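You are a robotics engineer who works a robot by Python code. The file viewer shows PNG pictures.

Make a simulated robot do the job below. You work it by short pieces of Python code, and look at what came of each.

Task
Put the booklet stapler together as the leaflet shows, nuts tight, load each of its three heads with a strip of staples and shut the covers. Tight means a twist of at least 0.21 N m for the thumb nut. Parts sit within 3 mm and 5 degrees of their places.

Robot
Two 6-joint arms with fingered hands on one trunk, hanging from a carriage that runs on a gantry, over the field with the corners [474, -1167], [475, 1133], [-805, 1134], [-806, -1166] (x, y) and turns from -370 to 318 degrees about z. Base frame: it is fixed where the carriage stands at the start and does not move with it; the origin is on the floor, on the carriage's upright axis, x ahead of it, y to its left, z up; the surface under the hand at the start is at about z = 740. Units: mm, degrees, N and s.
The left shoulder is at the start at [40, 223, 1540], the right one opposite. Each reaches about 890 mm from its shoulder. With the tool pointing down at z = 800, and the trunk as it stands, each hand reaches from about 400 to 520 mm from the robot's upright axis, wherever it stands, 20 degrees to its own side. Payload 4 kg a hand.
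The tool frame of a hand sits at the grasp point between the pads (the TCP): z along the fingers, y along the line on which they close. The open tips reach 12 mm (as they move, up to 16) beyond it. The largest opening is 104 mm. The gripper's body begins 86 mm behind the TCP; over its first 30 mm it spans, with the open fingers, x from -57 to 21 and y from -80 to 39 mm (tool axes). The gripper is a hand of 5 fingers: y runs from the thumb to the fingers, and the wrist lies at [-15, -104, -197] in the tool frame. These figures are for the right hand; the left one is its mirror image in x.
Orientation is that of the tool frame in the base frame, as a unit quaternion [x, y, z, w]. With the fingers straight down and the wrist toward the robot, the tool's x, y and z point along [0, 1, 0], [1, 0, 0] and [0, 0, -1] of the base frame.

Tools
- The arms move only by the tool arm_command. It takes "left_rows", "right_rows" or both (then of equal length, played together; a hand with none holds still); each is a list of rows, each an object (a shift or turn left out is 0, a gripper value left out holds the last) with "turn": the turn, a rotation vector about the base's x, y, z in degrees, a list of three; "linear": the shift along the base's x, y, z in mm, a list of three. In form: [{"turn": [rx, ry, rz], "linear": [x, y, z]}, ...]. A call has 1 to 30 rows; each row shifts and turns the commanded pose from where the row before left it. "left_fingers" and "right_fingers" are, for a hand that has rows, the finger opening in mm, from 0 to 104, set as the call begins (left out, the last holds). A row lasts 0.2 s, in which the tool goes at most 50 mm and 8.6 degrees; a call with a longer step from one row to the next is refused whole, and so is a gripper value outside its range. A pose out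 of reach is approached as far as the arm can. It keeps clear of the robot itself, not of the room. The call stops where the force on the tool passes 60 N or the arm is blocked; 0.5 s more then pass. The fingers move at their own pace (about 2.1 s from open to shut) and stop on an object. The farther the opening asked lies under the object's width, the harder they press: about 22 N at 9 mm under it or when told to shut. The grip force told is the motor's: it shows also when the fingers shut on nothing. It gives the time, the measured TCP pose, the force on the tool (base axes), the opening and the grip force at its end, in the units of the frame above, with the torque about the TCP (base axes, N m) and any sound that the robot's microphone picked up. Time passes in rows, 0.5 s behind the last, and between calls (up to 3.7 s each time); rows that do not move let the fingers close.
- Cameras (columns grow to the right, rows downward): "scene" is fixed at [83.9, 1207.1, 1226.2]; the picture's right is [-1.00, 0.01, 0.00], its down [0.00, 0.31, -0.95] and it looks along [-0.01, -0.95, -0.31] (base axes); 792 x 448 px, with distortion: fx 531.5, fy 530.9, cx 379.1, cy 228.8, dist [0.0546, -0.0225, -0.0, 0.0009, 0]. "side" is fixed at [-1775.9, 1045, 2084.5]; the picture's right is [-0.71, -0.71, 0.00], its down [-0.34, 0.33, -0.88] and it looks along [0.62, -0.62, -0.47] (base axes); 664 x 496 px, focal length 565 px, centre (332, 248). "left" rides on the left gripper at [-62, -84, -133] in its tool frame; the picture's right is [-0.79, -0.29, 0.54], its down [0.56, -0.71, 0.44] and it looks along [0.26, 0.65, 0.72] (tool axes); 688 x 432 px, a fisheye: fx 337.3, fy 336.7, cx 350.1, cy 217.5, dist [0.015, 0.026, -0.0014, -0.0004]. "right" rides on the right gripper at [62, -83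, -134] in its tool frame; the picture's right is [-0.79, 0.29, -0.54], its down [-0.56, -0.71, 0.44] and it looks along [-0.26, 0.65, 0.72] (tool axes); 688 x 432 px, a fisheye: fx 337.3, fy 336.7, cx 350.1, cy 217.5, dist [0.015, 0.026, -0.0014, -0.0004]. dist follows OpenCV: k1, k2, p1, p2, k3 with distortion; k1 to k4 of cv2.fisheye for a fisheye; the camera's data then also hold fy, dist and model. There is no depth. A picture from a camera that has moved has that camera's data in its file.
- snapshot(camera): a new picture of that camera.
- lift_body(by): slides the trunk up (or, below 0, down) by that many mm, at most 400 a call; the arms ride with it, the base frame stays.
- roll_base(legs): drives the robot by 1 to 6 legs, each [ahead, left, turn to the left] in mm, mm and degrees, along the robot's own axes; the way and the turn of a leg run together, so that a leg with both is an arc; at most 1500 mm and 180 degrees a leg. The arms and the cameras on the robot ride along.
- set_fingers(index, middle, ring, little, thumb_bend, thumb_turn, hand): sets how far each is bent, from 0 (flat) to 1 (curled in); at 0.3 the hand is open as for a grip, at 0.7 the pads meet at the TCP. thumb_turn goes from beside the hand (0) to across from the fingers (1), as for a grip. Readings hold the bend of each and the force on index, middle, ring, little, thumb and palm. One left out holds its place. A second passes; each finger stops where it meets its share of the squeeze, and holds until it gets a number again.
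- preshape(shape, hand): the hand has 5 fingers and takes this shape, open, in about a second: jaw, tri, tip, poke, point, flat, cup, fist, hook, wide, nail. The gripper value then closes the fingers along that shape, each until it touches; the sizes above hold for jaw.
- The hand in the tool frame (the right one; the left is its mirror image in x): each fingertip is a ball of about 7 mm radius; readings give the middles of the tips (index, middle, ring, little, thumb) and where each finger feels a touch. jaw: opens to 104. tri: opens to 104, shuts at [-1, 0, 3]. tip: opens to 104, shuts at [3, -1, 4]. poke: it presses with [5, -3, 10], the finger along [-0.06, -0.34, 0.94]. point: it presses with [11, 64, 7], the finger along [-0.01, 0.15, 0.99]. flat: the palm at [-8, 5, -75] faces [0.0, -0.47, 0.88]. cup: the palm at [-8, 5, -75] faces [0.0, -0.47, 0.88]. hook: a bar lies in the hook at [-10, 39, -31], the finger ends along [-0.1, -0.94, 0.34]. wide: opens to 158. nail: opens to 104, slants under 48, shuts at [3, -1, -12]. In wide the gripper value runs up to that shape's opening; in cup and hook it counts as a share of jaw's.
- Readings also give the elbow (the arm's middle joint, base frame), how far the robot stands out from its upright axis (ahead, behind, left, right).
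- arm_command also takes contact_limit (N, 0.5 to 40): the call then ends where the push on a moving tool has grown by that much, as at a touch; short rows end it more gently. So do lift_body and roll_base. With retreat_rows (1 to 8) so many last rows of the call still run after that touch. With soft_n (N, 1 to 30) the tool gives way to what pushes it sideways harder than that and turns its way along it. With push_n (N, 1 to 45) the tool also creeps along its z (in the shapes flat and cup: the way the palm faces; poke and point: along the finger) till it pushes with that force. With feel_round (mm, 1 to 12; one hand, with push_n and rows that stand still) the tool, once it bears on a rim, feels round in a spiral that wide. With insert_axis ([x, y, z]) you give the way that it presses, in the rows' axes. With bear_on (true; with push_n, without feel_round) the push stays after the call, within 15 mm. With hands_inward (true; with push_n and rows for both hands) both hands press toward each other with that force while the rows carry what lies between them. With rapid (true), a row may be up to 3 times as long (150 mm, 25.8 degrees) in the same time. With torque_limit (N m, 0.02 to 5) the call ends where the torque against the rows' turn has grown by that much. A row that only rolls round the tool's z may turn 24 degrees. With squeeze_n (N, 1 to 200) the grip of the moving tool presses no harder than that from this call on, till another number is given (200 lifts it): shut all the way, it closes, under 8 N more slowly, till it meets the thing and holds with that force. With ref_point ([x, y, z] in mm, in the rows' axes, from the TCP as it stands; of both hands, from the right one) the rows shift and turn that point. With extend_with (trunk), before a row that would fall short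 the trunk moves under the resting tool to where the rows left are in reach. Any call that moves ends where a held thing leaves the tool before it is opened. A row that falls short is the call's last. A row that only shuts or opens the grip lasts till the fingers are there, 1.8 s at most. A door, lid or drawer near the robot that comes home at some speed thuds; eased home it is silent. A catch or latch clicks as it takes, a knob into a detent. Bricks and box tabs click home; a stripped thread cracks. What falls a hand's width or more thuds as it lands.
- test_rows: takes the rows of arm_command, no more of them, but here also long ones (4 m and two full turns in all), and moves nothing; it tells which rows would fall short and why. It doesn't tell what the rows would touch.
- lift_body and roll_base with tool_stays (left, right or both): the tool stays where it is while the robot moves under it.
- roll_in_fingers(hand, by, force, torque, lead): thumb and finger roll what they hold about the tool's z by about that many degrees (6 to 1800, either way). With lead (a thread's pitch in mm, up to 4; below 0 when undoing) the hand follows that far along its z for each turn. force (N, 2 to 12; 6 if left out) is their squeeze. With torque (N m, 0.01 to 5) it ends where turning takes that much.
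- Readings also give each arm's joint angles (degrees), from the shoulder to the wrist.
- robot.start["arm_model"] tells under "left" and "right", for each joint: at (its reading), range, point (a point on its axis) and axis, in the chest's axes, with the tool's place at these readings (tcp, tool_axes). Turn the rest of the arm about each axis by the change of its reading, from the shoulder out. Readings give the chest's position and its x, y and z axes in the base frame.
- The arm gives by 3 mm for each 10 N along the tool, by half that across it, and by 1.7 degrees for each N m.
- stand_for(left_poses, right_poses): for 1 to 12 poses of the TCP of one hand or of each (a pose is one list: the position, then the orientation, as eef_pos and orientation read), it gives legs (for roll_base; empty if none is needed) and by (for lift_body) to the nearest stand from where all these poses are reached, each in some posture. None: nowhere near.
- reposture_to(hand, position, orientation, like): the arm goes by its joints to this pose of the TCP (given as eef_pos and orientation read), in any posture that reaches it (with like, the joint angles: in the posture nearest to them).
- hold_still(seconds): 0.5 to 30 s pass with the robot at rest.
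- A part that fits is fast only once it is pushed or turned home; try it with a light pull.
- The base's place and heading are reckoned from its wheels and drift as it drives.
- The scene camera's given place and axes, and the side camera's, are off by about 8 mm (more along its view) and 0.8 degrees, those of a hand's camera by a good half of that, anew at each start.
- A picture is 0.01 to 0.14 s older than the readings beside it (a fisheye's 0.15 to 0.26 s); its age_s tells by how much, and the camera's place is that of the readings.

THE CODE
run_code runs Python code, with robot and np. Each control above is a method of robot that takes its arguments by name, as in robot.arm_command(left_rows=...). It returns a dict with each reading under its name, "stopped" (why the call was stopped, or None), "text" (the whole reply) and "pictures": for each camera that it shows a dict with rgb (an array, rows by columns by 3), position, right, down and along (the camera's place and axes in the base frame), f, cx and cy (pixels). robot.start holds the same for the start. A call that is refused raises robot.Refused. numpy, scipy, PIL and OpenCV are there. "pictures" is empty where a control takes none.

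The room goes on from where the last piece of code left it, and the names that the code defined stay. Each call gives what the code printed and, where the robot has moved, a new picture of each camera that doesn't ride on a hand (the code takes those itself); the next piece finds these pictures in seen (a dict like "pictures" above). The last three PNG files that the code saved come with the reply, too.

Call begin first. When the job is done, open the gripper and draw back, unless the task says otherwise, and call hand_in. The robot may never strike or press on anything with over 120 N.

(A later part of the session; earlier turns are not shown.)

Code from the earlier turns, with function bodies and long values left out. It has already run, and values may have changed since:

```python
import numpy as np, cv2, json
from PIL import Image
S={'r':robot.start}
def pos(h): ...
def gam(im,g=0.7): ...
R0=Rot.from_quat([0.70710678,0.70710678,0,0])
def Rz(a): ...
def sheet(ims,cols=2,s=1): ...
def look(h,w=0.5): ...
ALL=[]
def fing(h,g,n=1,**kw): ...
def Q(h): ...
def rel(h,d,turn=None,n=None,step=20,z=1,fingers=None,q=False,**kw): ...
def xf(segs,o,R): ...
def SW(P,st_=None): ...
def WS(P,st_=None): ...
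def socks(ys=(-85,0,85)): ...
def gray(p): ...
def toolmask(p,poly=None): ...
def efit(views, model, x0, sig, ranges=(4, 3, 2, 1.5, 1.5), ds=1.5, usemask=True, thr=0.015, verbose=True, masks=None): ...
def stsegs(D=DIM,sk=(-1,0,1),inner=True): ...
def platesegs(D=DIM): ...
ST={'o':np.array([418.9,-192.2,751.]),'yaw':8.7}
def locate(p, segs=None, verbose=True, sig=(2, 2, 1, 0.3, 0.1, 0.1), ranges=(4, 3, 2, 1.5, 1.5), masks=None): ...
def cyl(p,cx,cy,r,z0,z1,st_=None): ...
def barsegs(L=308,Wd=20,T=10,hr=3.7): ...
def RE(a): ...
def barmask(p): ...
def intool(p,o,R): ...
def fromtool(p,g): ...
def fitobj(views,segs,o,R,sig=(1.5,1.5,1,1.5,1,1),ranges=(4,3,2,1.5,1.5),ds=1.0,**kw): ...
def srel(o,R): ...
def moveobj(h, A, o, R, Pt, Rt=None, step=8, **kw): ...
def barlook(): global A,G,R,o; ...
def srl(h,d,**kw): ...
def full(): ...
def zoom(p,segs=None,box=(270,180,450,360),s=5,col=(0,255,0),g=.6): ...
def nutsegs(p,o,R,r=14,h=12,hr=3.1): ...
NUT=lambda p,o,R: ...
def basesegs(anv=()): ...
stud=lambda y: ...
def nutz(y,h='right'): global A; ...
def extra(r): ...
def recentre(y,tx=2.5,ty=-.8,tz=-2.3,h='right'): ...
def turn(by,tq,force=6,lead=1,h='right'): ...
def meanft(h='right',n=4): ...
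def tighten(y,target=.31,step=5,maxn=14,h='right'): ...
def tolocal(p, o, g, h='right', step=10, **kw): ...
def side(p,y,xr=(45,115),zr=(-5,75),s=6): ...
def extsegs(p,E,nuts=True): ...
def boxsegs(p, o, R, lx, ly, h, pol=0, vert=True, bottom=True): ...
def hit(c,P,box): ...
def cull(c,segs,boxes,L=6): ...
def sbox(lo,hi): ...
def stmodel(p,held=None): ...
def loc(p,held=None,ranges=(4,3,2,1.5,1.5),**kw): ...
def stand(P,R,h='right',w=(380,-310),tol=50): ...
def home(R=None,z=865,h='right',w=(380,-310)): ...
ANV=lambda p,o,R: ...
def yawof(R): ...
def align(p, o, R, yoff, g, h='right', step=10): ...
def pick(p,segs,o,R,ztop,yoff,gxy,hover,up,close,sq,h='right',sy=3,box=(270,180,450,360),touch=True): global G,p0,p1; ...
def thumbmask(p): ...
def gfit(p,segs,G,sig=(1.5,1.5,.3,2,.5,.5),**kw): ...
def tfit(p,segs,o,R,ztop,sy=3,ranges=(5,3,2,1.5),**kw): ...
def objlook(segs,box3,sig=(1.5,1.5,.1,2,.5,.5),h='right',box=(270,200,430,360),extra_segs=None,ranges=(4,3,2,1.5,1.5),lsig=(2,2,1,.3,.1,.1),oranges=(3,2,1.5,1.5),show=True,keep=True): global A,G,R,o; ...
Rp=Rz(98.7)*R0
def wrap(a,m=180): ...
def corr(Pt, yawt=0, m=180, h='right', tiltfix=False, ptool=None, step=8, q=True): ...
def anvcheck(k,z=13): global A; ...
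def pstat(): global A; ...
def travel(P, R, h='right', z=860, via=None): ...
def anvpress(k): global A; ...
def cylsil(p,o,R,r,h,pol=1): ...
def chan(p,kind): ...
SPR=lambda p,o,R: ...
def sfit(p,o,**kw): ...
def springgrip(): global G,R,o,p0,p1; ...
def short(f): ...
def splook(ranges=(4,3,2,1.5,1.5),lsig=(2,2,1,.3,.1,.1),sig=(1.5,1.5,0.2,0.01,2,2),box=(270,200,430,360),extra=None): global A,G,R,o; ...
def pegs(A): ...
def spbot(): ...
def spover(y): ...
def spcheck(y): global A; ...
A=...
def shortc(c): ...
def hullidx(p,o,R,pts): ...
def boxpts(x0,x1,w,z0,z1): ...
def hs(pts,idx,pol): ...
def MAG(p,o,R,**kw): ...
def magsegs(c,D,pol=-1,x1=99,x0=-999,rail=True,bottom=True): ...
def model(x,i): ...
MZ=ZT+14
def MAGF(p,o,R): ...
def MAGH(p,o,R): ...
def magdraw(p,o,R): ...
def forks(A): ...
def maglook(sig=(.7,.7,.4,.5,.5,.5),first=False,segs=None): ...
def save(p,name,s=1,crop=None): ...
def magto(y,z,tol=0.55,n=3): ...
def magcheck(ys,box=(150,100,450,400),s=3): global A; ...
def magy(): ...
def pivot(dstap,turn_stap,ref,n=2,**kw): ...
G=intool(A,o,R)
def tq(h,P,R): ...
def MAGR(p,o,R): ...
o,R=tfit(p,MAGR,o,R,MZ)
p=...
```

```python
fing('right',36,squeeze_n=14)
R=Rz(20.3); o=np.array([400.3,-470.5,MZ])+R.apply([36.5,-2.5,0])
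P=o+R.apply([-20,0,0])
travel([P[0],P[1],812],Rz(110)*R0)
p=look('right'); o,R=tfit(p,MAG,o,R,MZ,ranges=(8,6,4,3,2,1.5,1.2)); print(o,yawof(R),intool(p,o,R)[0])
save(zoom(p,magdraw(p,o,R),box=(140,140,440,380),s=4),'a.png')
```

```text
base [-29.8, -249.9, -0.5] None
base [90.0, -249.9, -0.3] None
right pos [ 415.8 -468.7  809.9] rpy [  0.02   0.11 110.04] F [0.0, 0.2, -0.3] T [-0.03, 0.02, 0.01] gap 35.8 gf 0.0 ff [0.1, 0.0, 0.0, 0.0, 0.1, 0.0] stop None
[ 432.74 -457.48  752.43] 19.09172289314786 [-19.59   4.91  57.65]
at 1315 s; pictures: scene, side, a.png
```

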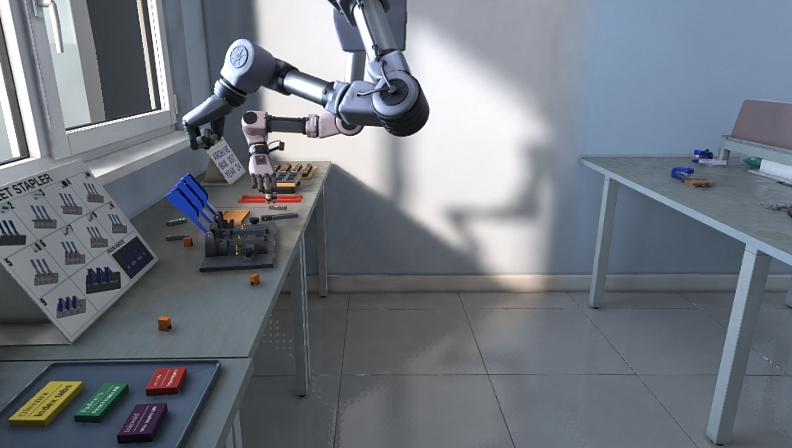

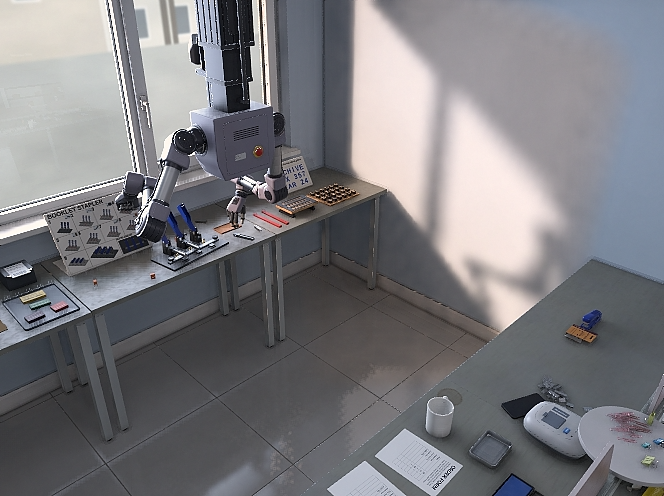

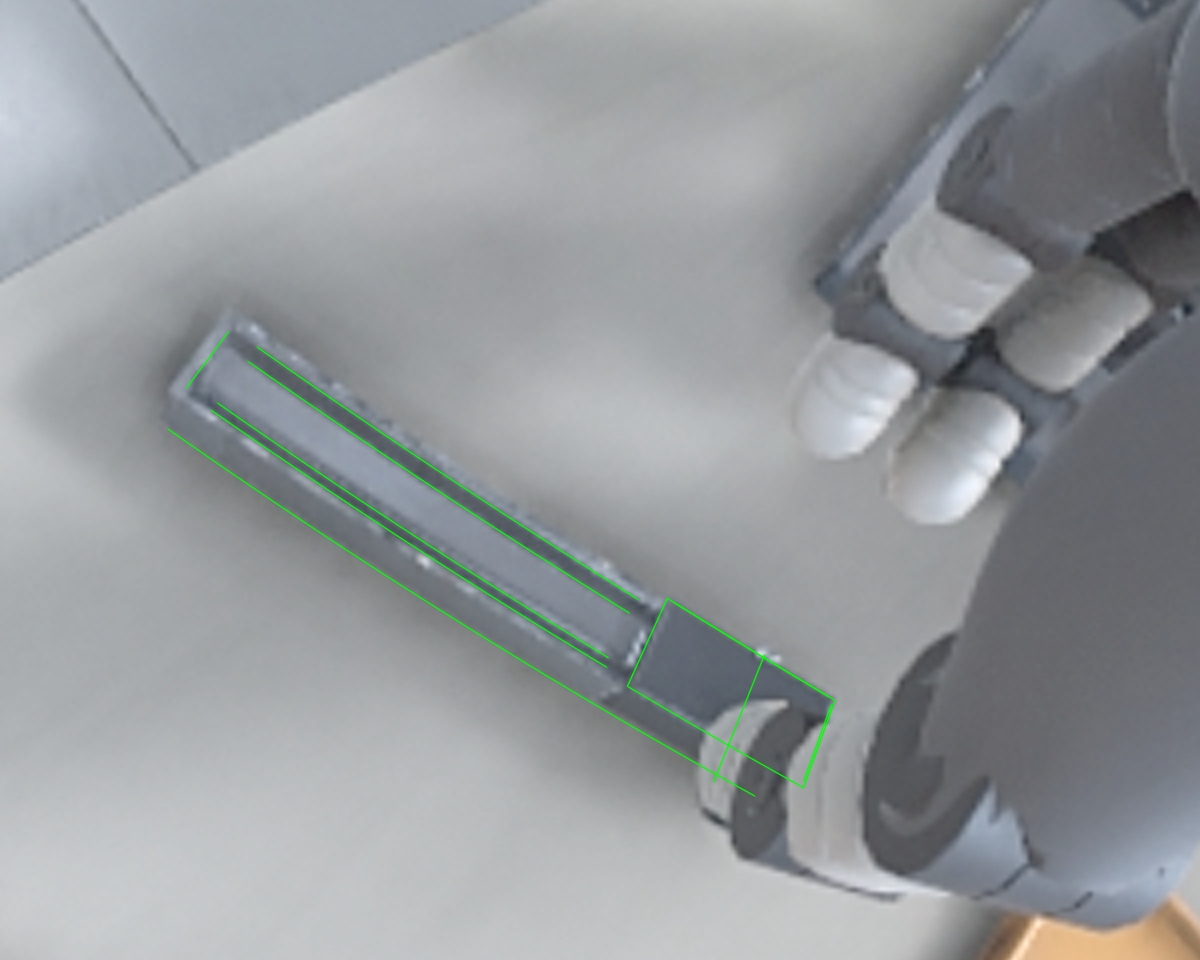

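```python
pick(p,MAGF,o,R,MZ,90,(-38,-1.3),20,1.0,0,14,box=(190,160,390,350))
p0,p1=ALL[-2],ALL[-1]
save(np.array(Image.open('a.png')),'b.png')
o0,R0_=tfit(p0,MAGF,*fromtool(p0,G),MZ,usemask=False); G=intool(p0,o0,R0_); print(G[0])
travel(SW([30,-85,85]),Rp)
maglook(first=True,sig=(1,1,.4,1,.7,.7)); G=intool(A,o,R); print(A['tips'],WS(A['tcp']))
```

```text
hover [ 433.09 -455.91  752.92] 18.97106921763542 [-36.54  -2.24  20.99]
  >> stopped in row 12 (right hand): the force on the tool changed by as much as was asked; the commanded pose now lies on the row's line, as far along as the tool got
right pos [ 396.5 -467.9  750.9] rpy [ -0.09   0.13 109.  ] F [-0.1, 0.5, -1.0] T [-0.05, 0.03, 0.03] gap 36.2 gf 0.0 ff [0.6, 0.1, 0.1, 0.1, 0.0, 0.0] stop stopped in row 12 (right hand): the force on the tool changed by as much as was asked; the commanded pose now lies on the row's line, as far along as the tool got
right pos [ 394.2 -466.9  753.2] rpy [ -0.09   0.13 109.  ] F [0.0, 0.5, 0.4] T [-0.02, -0.01, -0.01] gap 12.1 gf 13.9 ff [7.2, 6.3, 0.0, 0.1, 13.7, 0.0] stop None
gripped [-38.85  -2.36   0.95] -1.086182437291754 [[6.6, 11.8, 3.9], [-10.4, 12.3, 3.7], [-27.2, -5.7, -66.0], [-42.2, -7.8, -68.2], [0.0, -14.4, 3.6]]
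right pos [ 395.5 -466.5  782.7] rpy [ -0.19   0.26 109.  ] F [-0.3, 0.1, -0.4] T [0.01, 0.03, 0.03] gap 12.0 gf 13.6 ff [7.3, 6.3, 0.0, 0.1, 13.6, 0.0] stop None
lifted [-38.62  -2.68   1.05] [16.69 -1.42  1.5 ] [7.3, 6.3, 0.1, 0.1, 13.6, 0.0]
[-38.85  -2.37   0.95]
base [87.2, -67.6, -0.3] None
right pos [ 460.3 -270.1  836.2] rpy [ 0.13  0.22 98.72] F [-0.4, -0.9, 0.0] T [-0.01, -0.01, 0.0] gap 12.0 gf 14.0 ff [7.1, 6.5, 0.0, 0.1, 13.6, 0.0] stop None
obj [ 70.47 -83.77  81.86] [-1.4  -0.6   0.13] in tool [-39.13  -2.38   1.15] corr [-2.02 -1.66  2.27 -0.28] F [-0.15, -0.05, -0.74] ff [7.2, 6.3, 0.1, 0.1, 13.6, 0.0]
[[6.6, 11.8, 3.9], [-10.4, 12.3, 3.7], [-26.8, -4.0, -65.1], [-43.1, -7.7, -69.9], [0.2, -14.9, 2.2]] [ 31.33 -81.6   83.04]
at 1332 s; pictures: scene, side, b.png, a.png
```

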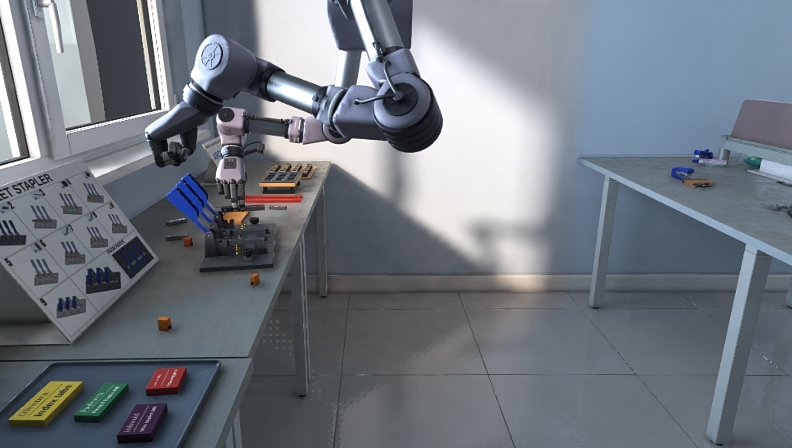

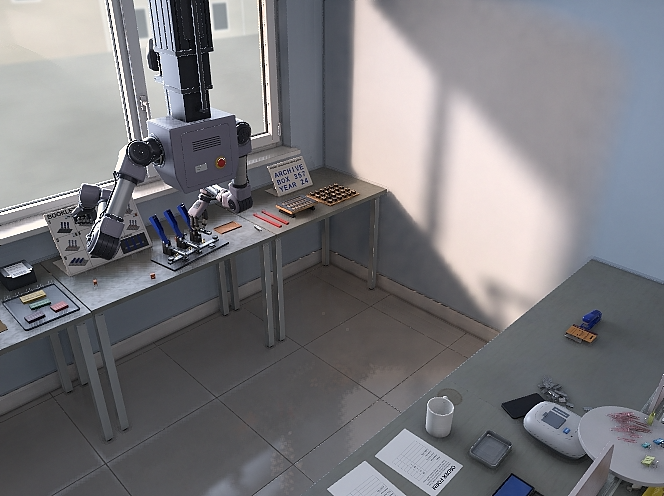

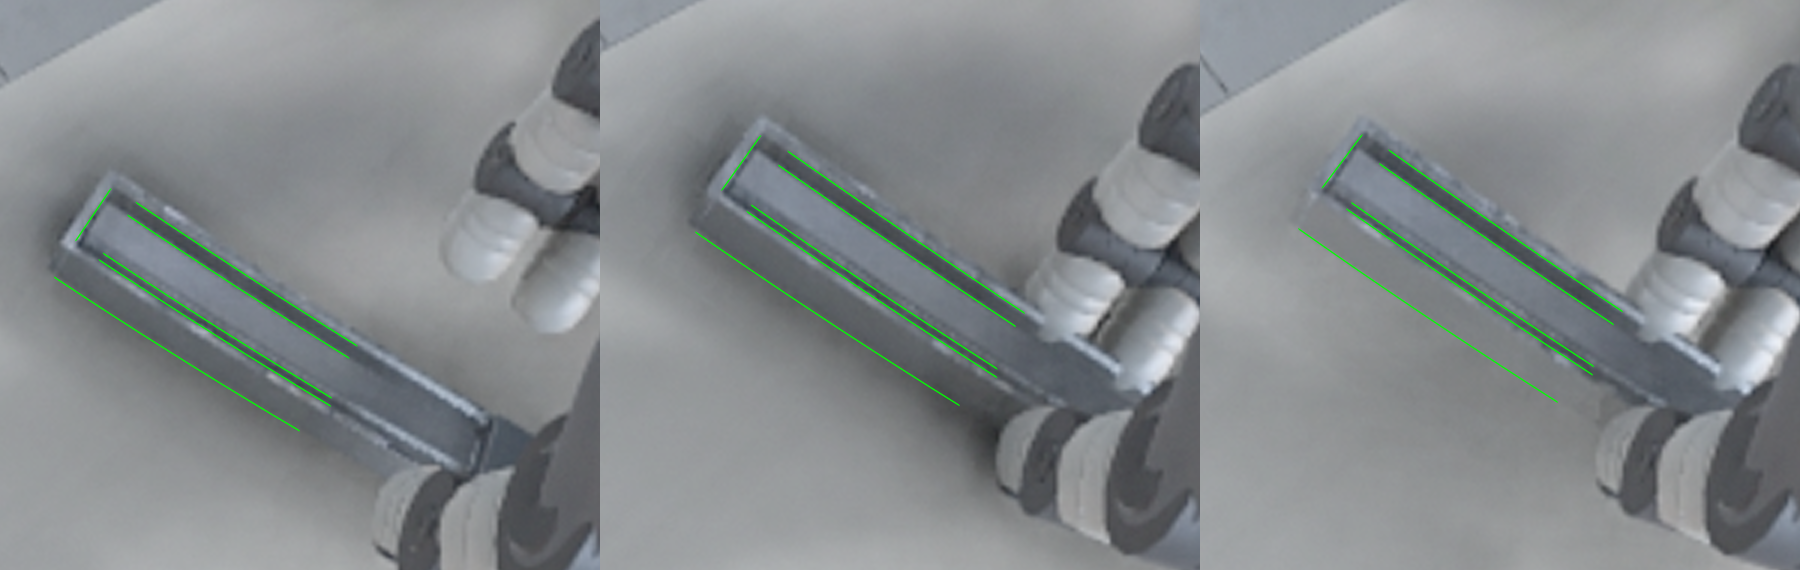

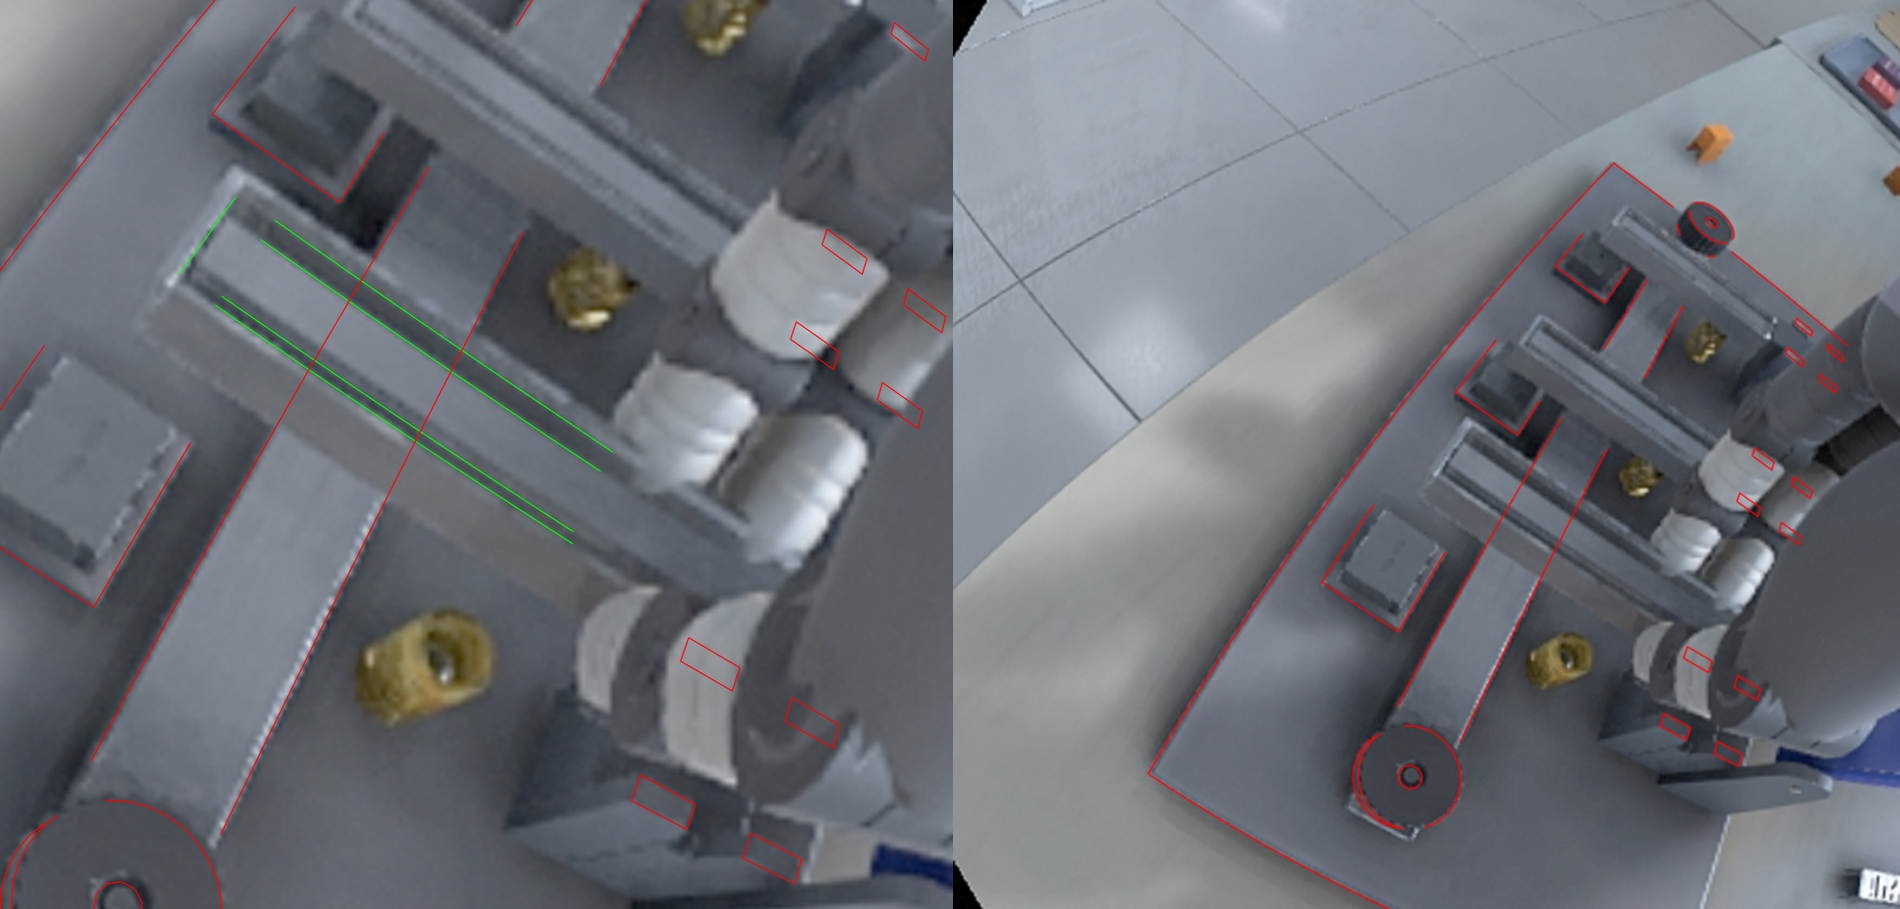

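```python
magto(-85.4,59.5)
print(WS(A['tcp']))
srl('right',[0,0,-22],n=16,contact_limit=2.2)
maglook(sig=(.5,1,.4,1,.5,.5)); print(WS(A['tcp']))
```

```text
obj [ 67.64 -86.54  60.62] [-0.49 -0.95 -0.21] in tool [-39.06  -2.23   1.26] corr [-1.19 -1.71 -0.32 -0.01] F [-0.21, 0.01, -0.21] ff [7.3, 6.5, 0.0, 0.0, 13.6, 0.0]
obj [ 68.55 -84.87  60.88] [-0.14 -1.05 -0.07] in tool [-39.02  -2.16   1.37] corr [ 0.07 -0.73 -0.15 -0.01] F [0.26, -0.04, -0.46] ff [7.2, 6.5, 0.1, 0.0, 13.6, 0.0]
obj [ 68.08 -86.48  60.74] [-0.44 -0.72  0.25] in tool [-38.72  -2.77   1.44] corr [-1.2  -1.91 -0.11 -0.04] F [0.3, -0.05, -0.7] ff [6.7, 6.3, 0.0, 0.0, 12.9, 0.1]
obj [ 68.23 -85.28  60.69] [-0.52 -0.8   0.4 ] in tool [-38.76  -2.81   1.48] corr [-1.52 -2.05  0.23 -0.03] F [-0.02, -0.09, -0.38] ff [6.6, 6.2, 0.0, 0.0, 12.8, 0.0]
[ 29.41 -83.66  62.17]
  >> stopped in row 8 (right hand): the force on the tool changed by as much as was asked; the commanded pose now lies on the row's line, as far along as the tool got
right pos [ 459.1 -271.6  806.2] rpy [ -0.09   0.24 100.44] F [-0.5, 0.3, 0.4] T [-0.05, 0.0, 0.0] gap 11.4 gf 13.9 ff [6.6, 6.0, 0.1, 0.1, 13.0, 0.0] stop stopped in row 8 (right hand): the force on the tool changed by as much as was asked; the commanded pose now lies on the row's line, as far along as the tool got
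obj [ 68.61 -86.35  53.24] [-1.34 -0.97  0.31] in tool [-38.88  -4.08   1.68] corr [-1.1  -1.69 -0.67 -0.  ] F [-0.53, 0.27, 1.07] ff [6.7, 7.1, 0.0, 0.1, 13.1, 0.0]
[ 29.62 -83.45  54.87]
at 1340 s; pictures: scene, side, a.png
```

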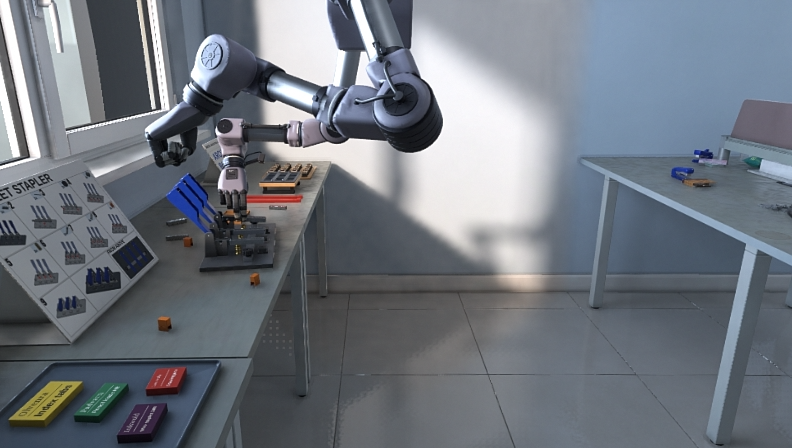

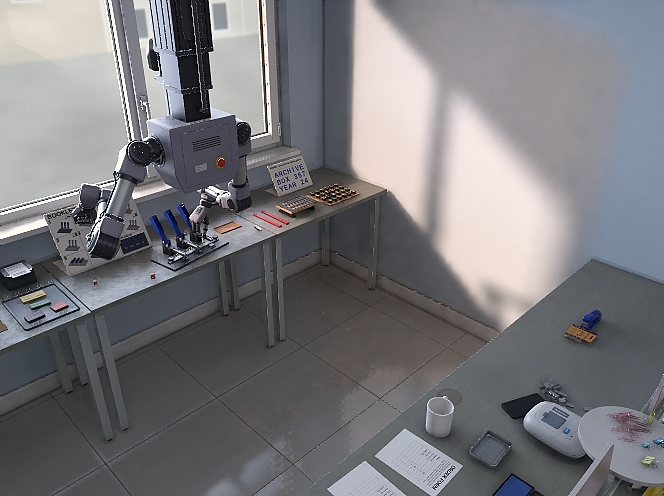

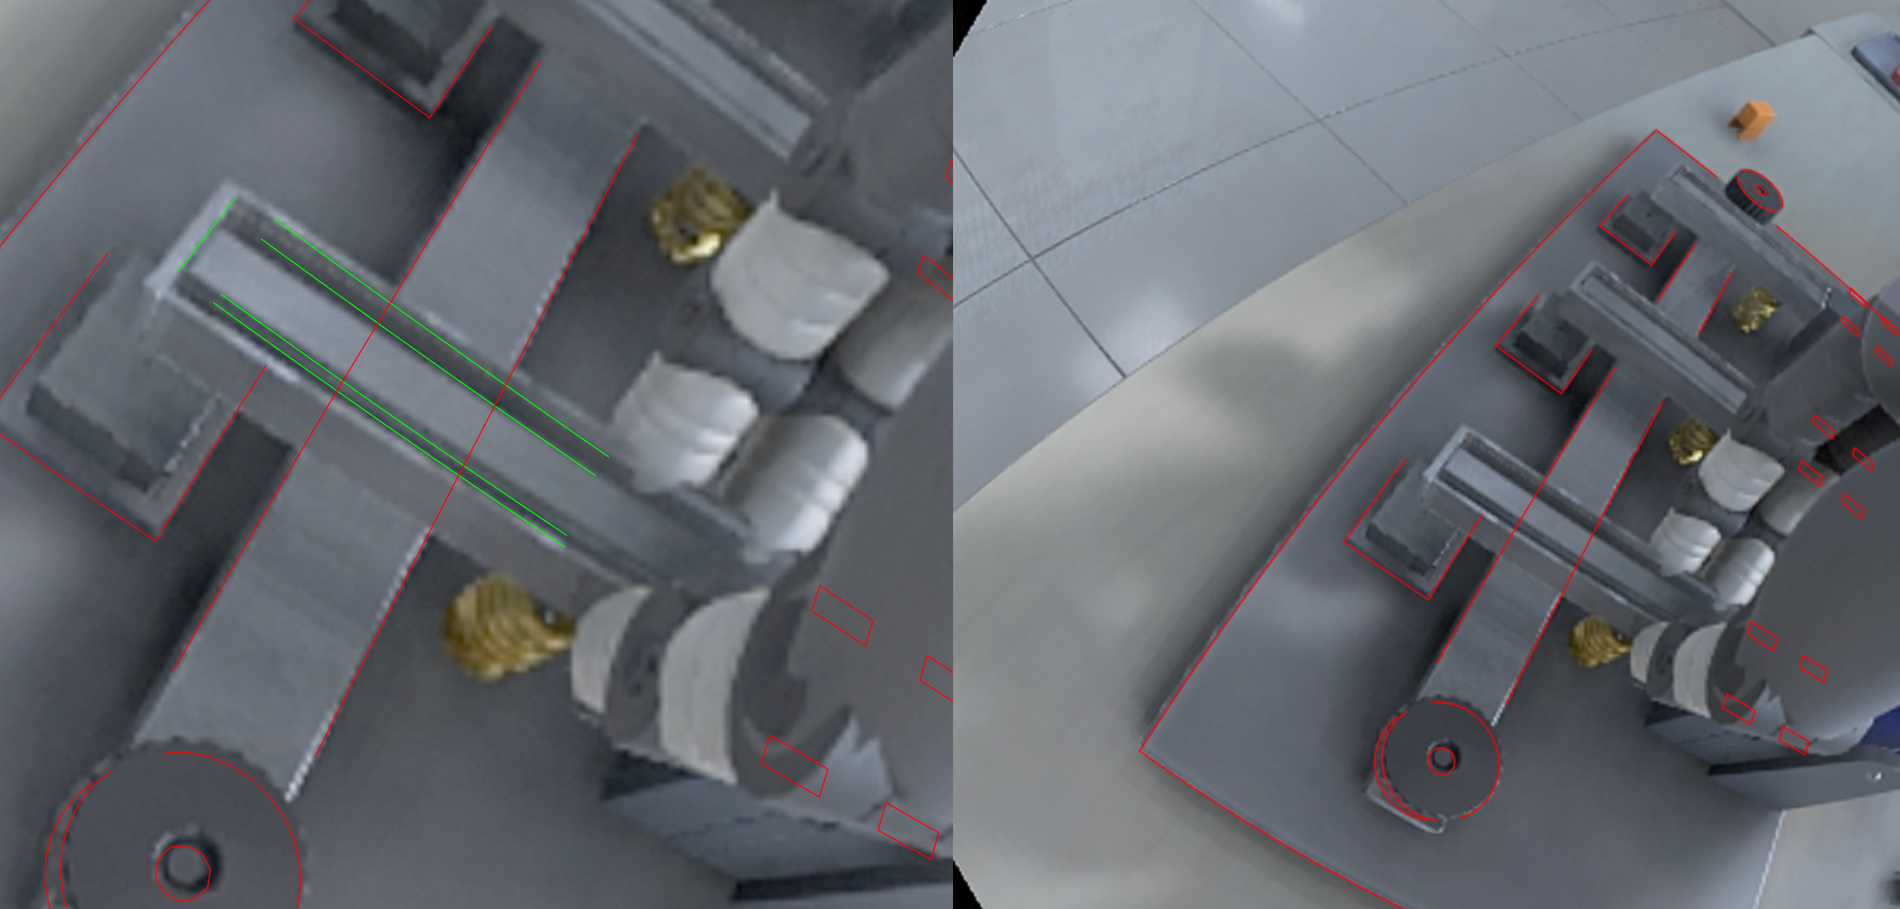

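```python
At=A
srl('right',[0,0,4],n=2,q=True)
maglook(sig=(.5,1,.4,1,1,.5)); print(WS(A['tcp']),A['tips'])
def fk2(y): 
    return [((53.5,y-13.3,0),(82.5,y-13.3,0),0),((53.5,y-13.3,0),(53.5,y+13.3,0),0),((53.5,y-13.3,0),(53.5,y-13.3,42),0),((53.5,y-13.3,42),(63,y-13.3,42),0),((73,y-13.3,42),(82.5,y-13.3,42),0),((65.5,y-13.3,31),(70.5,y-13.3,31),0)]
mv=[v for v in ALL if abs(WS(v['tcp'])[0]-29)<3 and abs(WS(v['tcp'])[1]-2)<3 and 52<WS(v['tcp'])[2]<63]
print(len(mv),[WS(v['tcp']) for v in mv])
ims=[]
for v,y in [(mv[1],0),(mv[-1],0),(At,-85),(A,-85)]:
    L=v if 'corr' in v else loc(v,sig=(2,2,.5,.25,.1,.1)); print(WS(L['tcp']))
    ims.append(zoom(L,xf(fk2(y),ST['o'],Rz(8.7)),box=(310,310,430,410),s=7))
save(sheet(ims,2),'b.png')
```

```text
obj [ 68.4 -84.2  57.3] [-0.22 -1.17  0.54] in tool [-38.96  -2.34   1.52] corr [-0.21 -2.05 -0.13 -0.03] F [0.18, -0.13, -1.07] ff [6.7, 5.9, 0.1, 0.0, 12.6, 0.1]
[ 29.38 -83.05  58.83] [[6.6, 11.8, 3.9], [-10.6, 12.0, 4.0], [-26.8, -4.0, -65.1], [-43.1, -7.7, -69.9], [0.0, -14.8, 3.0]]
5 [array([26.74,  2.89, 58.  ]), array([27.81,  3.23, 53.5 ]), array([27.3 ,  3.21, 57.3 ]), array([27.3 ,  3.21, 57.3 ]), array([28.15,  2.17, 60.2 ])]
[28.36  2.69 54.44]
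[29.21  1.63 60.24]
[ 29.62 -83.45  54.87]
[ 29.38 -83.05  58.83]
at 1342 s; pictures: scene, side, a.png, b.png
```

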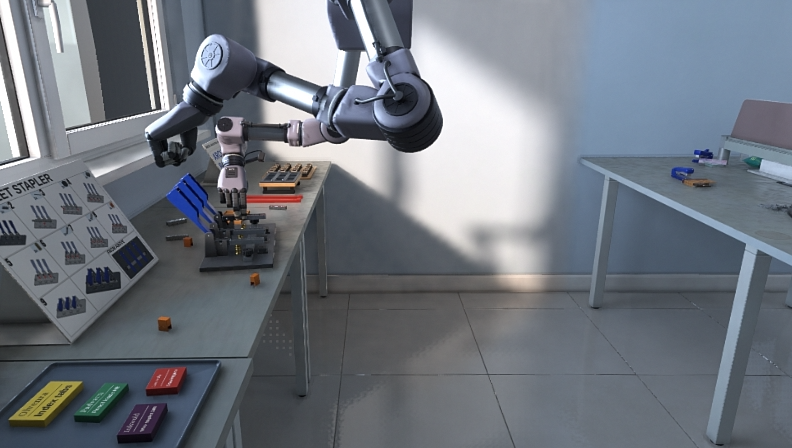

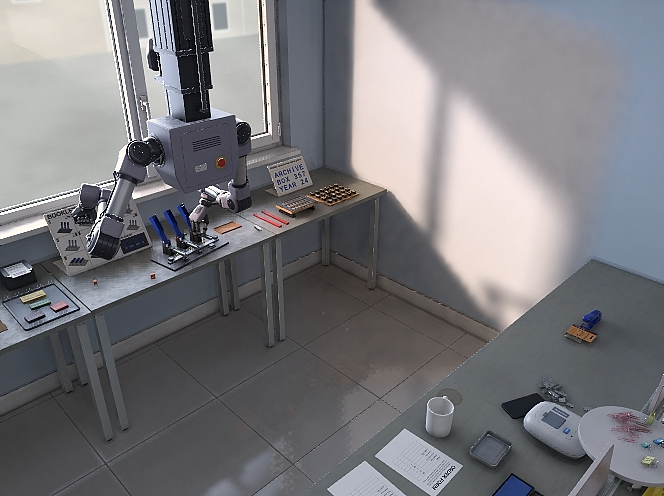

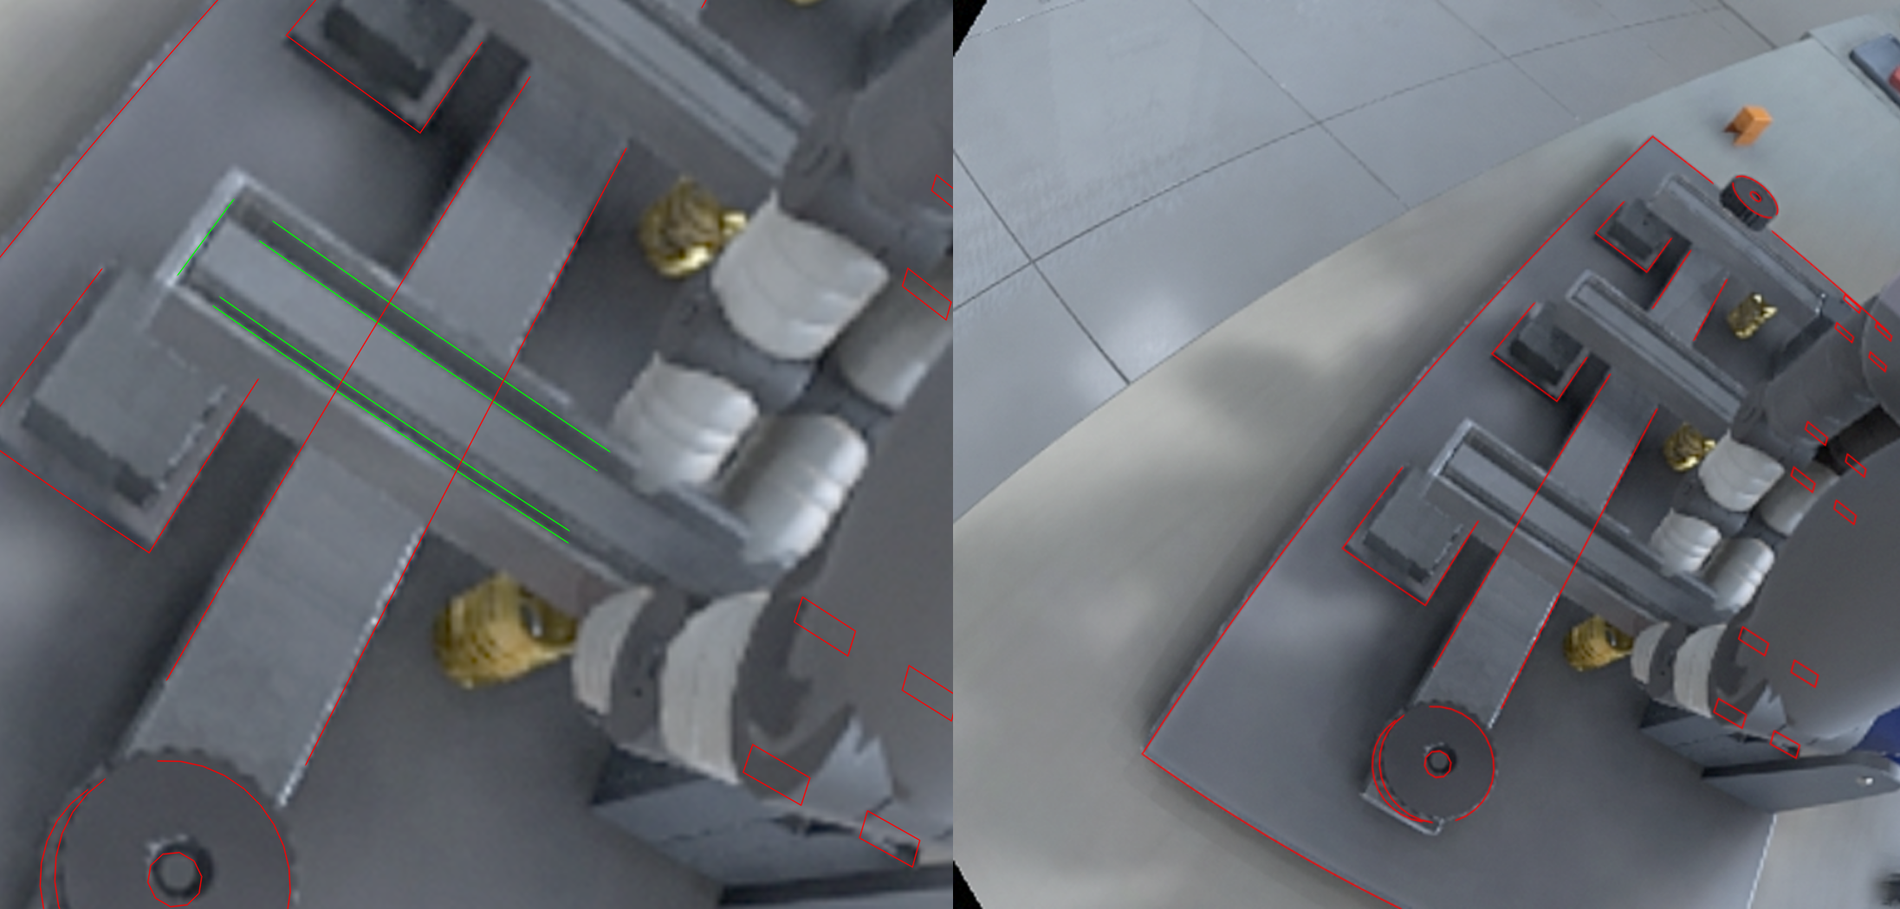

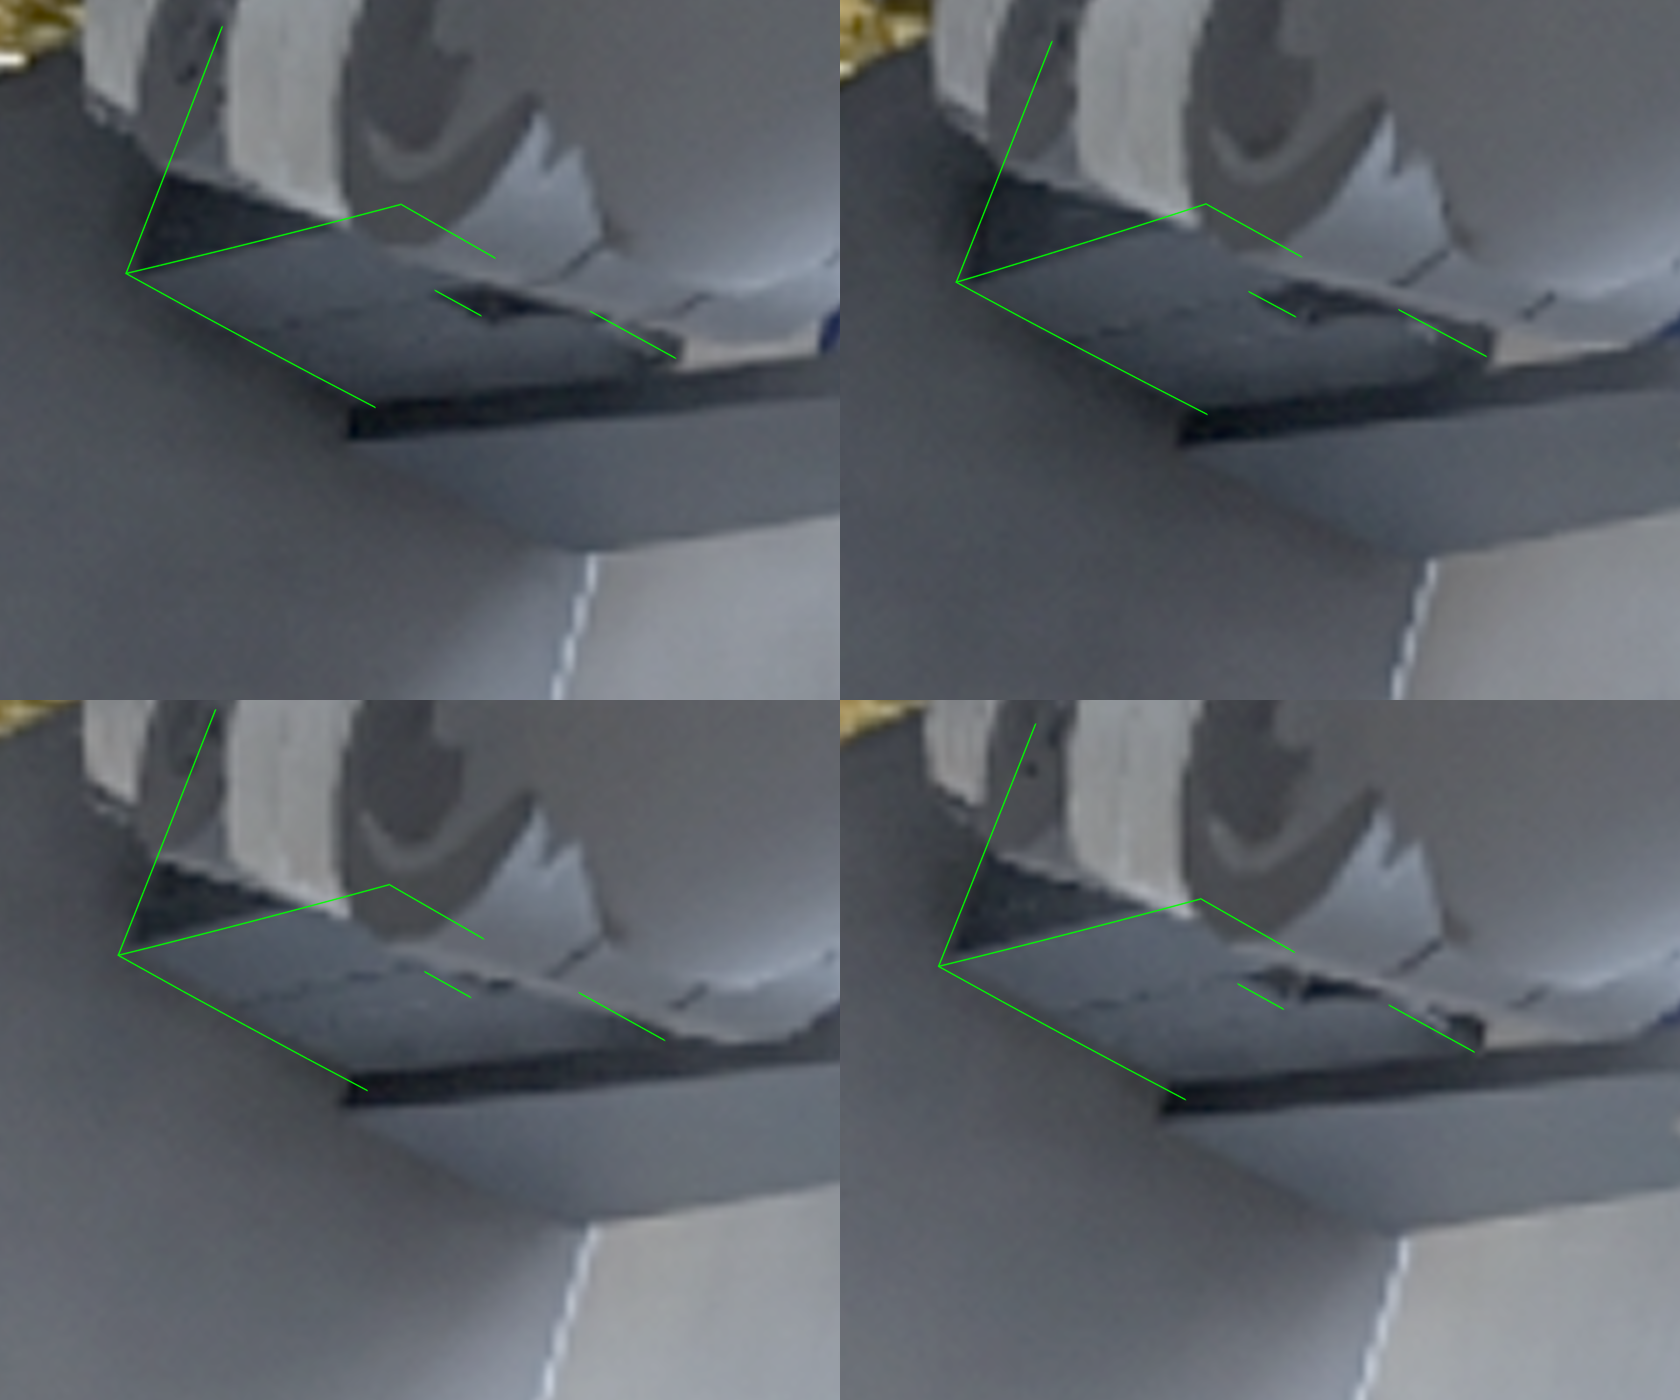

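```python
pivot([-0.3,0.8,1.0],[0,1.0,0],o)
maglook(sig=(.5,1,.4,1,1,.5)); print(WS(A['tcp']))
srl('right',[0,0,-22],n=16,contact_limit=2.2)
maglook(sig=(.5,1,.4,1,1,.5)); print(WS(A['tcp']))
```

```text
obj [ 68.7  -83.25  58.2 ] [-0.24 -0.57  0.32] in tool [-38.93  -2.25   1.56] corr [-1.23 -0.37  0.33  0.09] F [0.55, -0.22, -0.48] ff [6.7, 6.0, 0.0, 0.1, 12.6, 0.0]
[ 29.75 -82.18  60.27]
  >> stopped in row 6 (right hand): the force on the tool changed by as much as was asked; the commanded pose now lies on the row's line, as far along as the tool got
right pos [ 460.3 -271.   806.2] rpy [  0.74   0.51 100.44] F [-0.5, 0.0, 1.0] T [0.05, -0.02, -0.01] gap 11.6 gf 13.8 ff [6.3, 6.6, 0.0, 0.0, 12.9, 0.0] stop stopped in row 6 (right hand): the force on the tool changed by as much as was asked; the commanded pose now lies on the row's line, as far along as the tool got
obj [ 68.76 -84.84  53.45] [-0.76 -0.3   0.45] in tool [-39.01  -3.73   1.69] corr [-0.39 -1.95 -0.36 -0.02] F [-0.47, 0.39, 1.3] ff [6.3, 6.5, 0.0, 0.0, 12.9, 0.1]
[ 29.68 -82.29  55.66]
at 1345 s; pictures: scene, side, a.png
```

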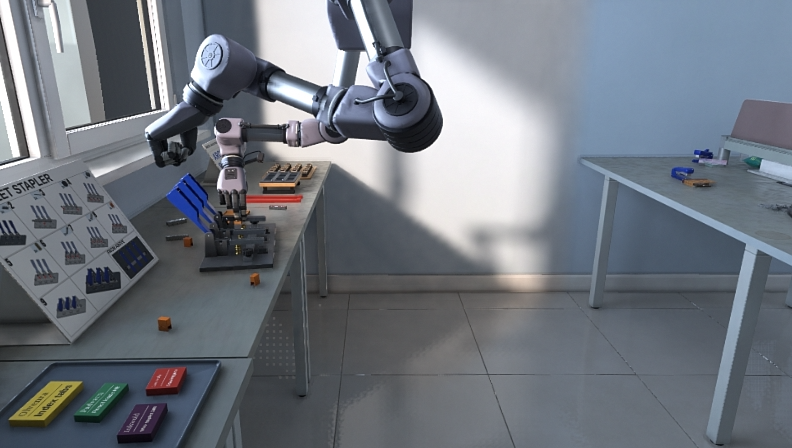

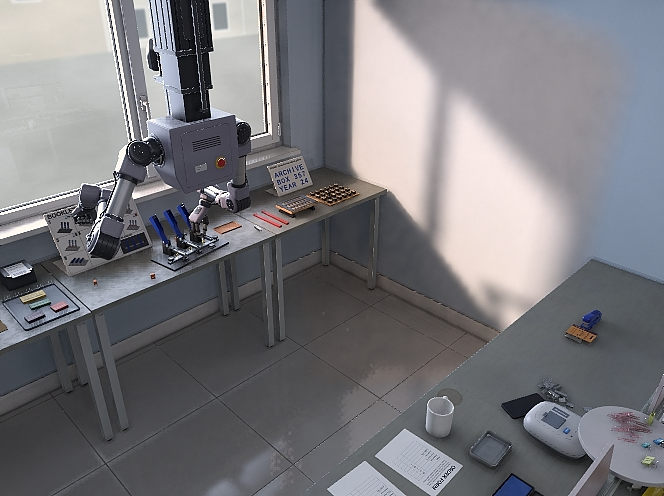

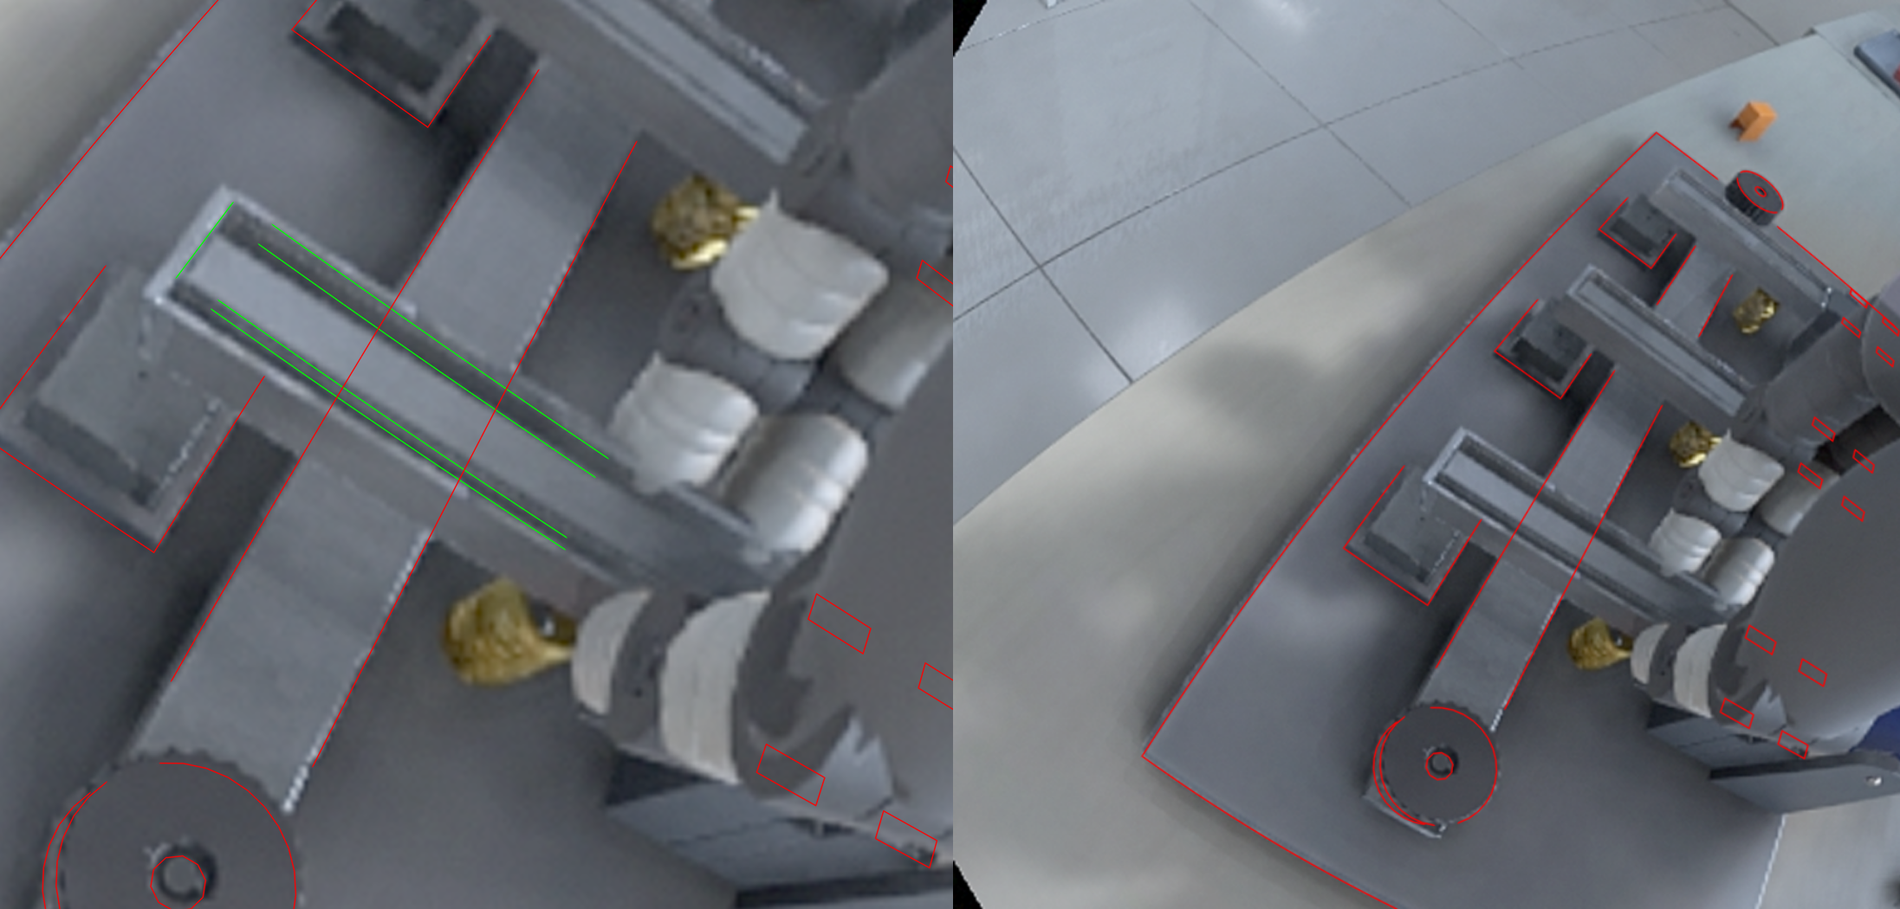

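```python
def ftavg(n=30):
    F=[];T=[]
    for i in range(n):
        r=robot.hold_still(seconds=0.5); F.append(r['right_mean force']); T.append(r['right_ft_torque'])
    S['r']=r
    return Rz(-8.7).apply(np.mean(F,0)),Rz(-8.7).apply(np.mean(T,0))*1000,np.std(T,0)*1000/np.sqrt(n)
F1,T1,s1=ftavg(40); print(F1,T1,s1)
srl('right',[0,0,3.5],n=2,q=True)
F0,T0,s0=ftavg(40); print(F0,T0,s0)
dF=F1-F0; dT=T1-T0; zc=-14
print('dF',dF,'dT',dT,'y of contact',(dT[0]+zc*dF[1])/dF[2],'x',(zc*dF[0]-dT[1])/dF[2])
maglook(sig=(.5,1,.4,1,1,.5)); print(WS(A['tcp']))
```

```text
[-0.17 -0.03  1.  ] [ 12.48 -35.8    4.25] [2.46 3.67 3.44]
[-0.01 -0.11 -0.49] [ 3.92 -0.85 -4.25] [3.16 2.97 2.45]
dF [-0.16  0.08  1.49] dT [  8.56 -34.95   8.5 ] y of contact 5.002088372981875 x 25.04649068211874
obj [ 68.54 -82.68  56.65] [-0.46  0.03  0.75] in tool [-38.87  -2.42   1.51] corr [-1.11 -1.1   0.63 -0.  ] F [0.38, -0.03, -0.51] ff [7.0, 6.3, 0.0, 0.0, 13.5, 0.0]
[ 29.64 -81.43  58.66]
at 1387 s; pictures: scene, side, a.png
```

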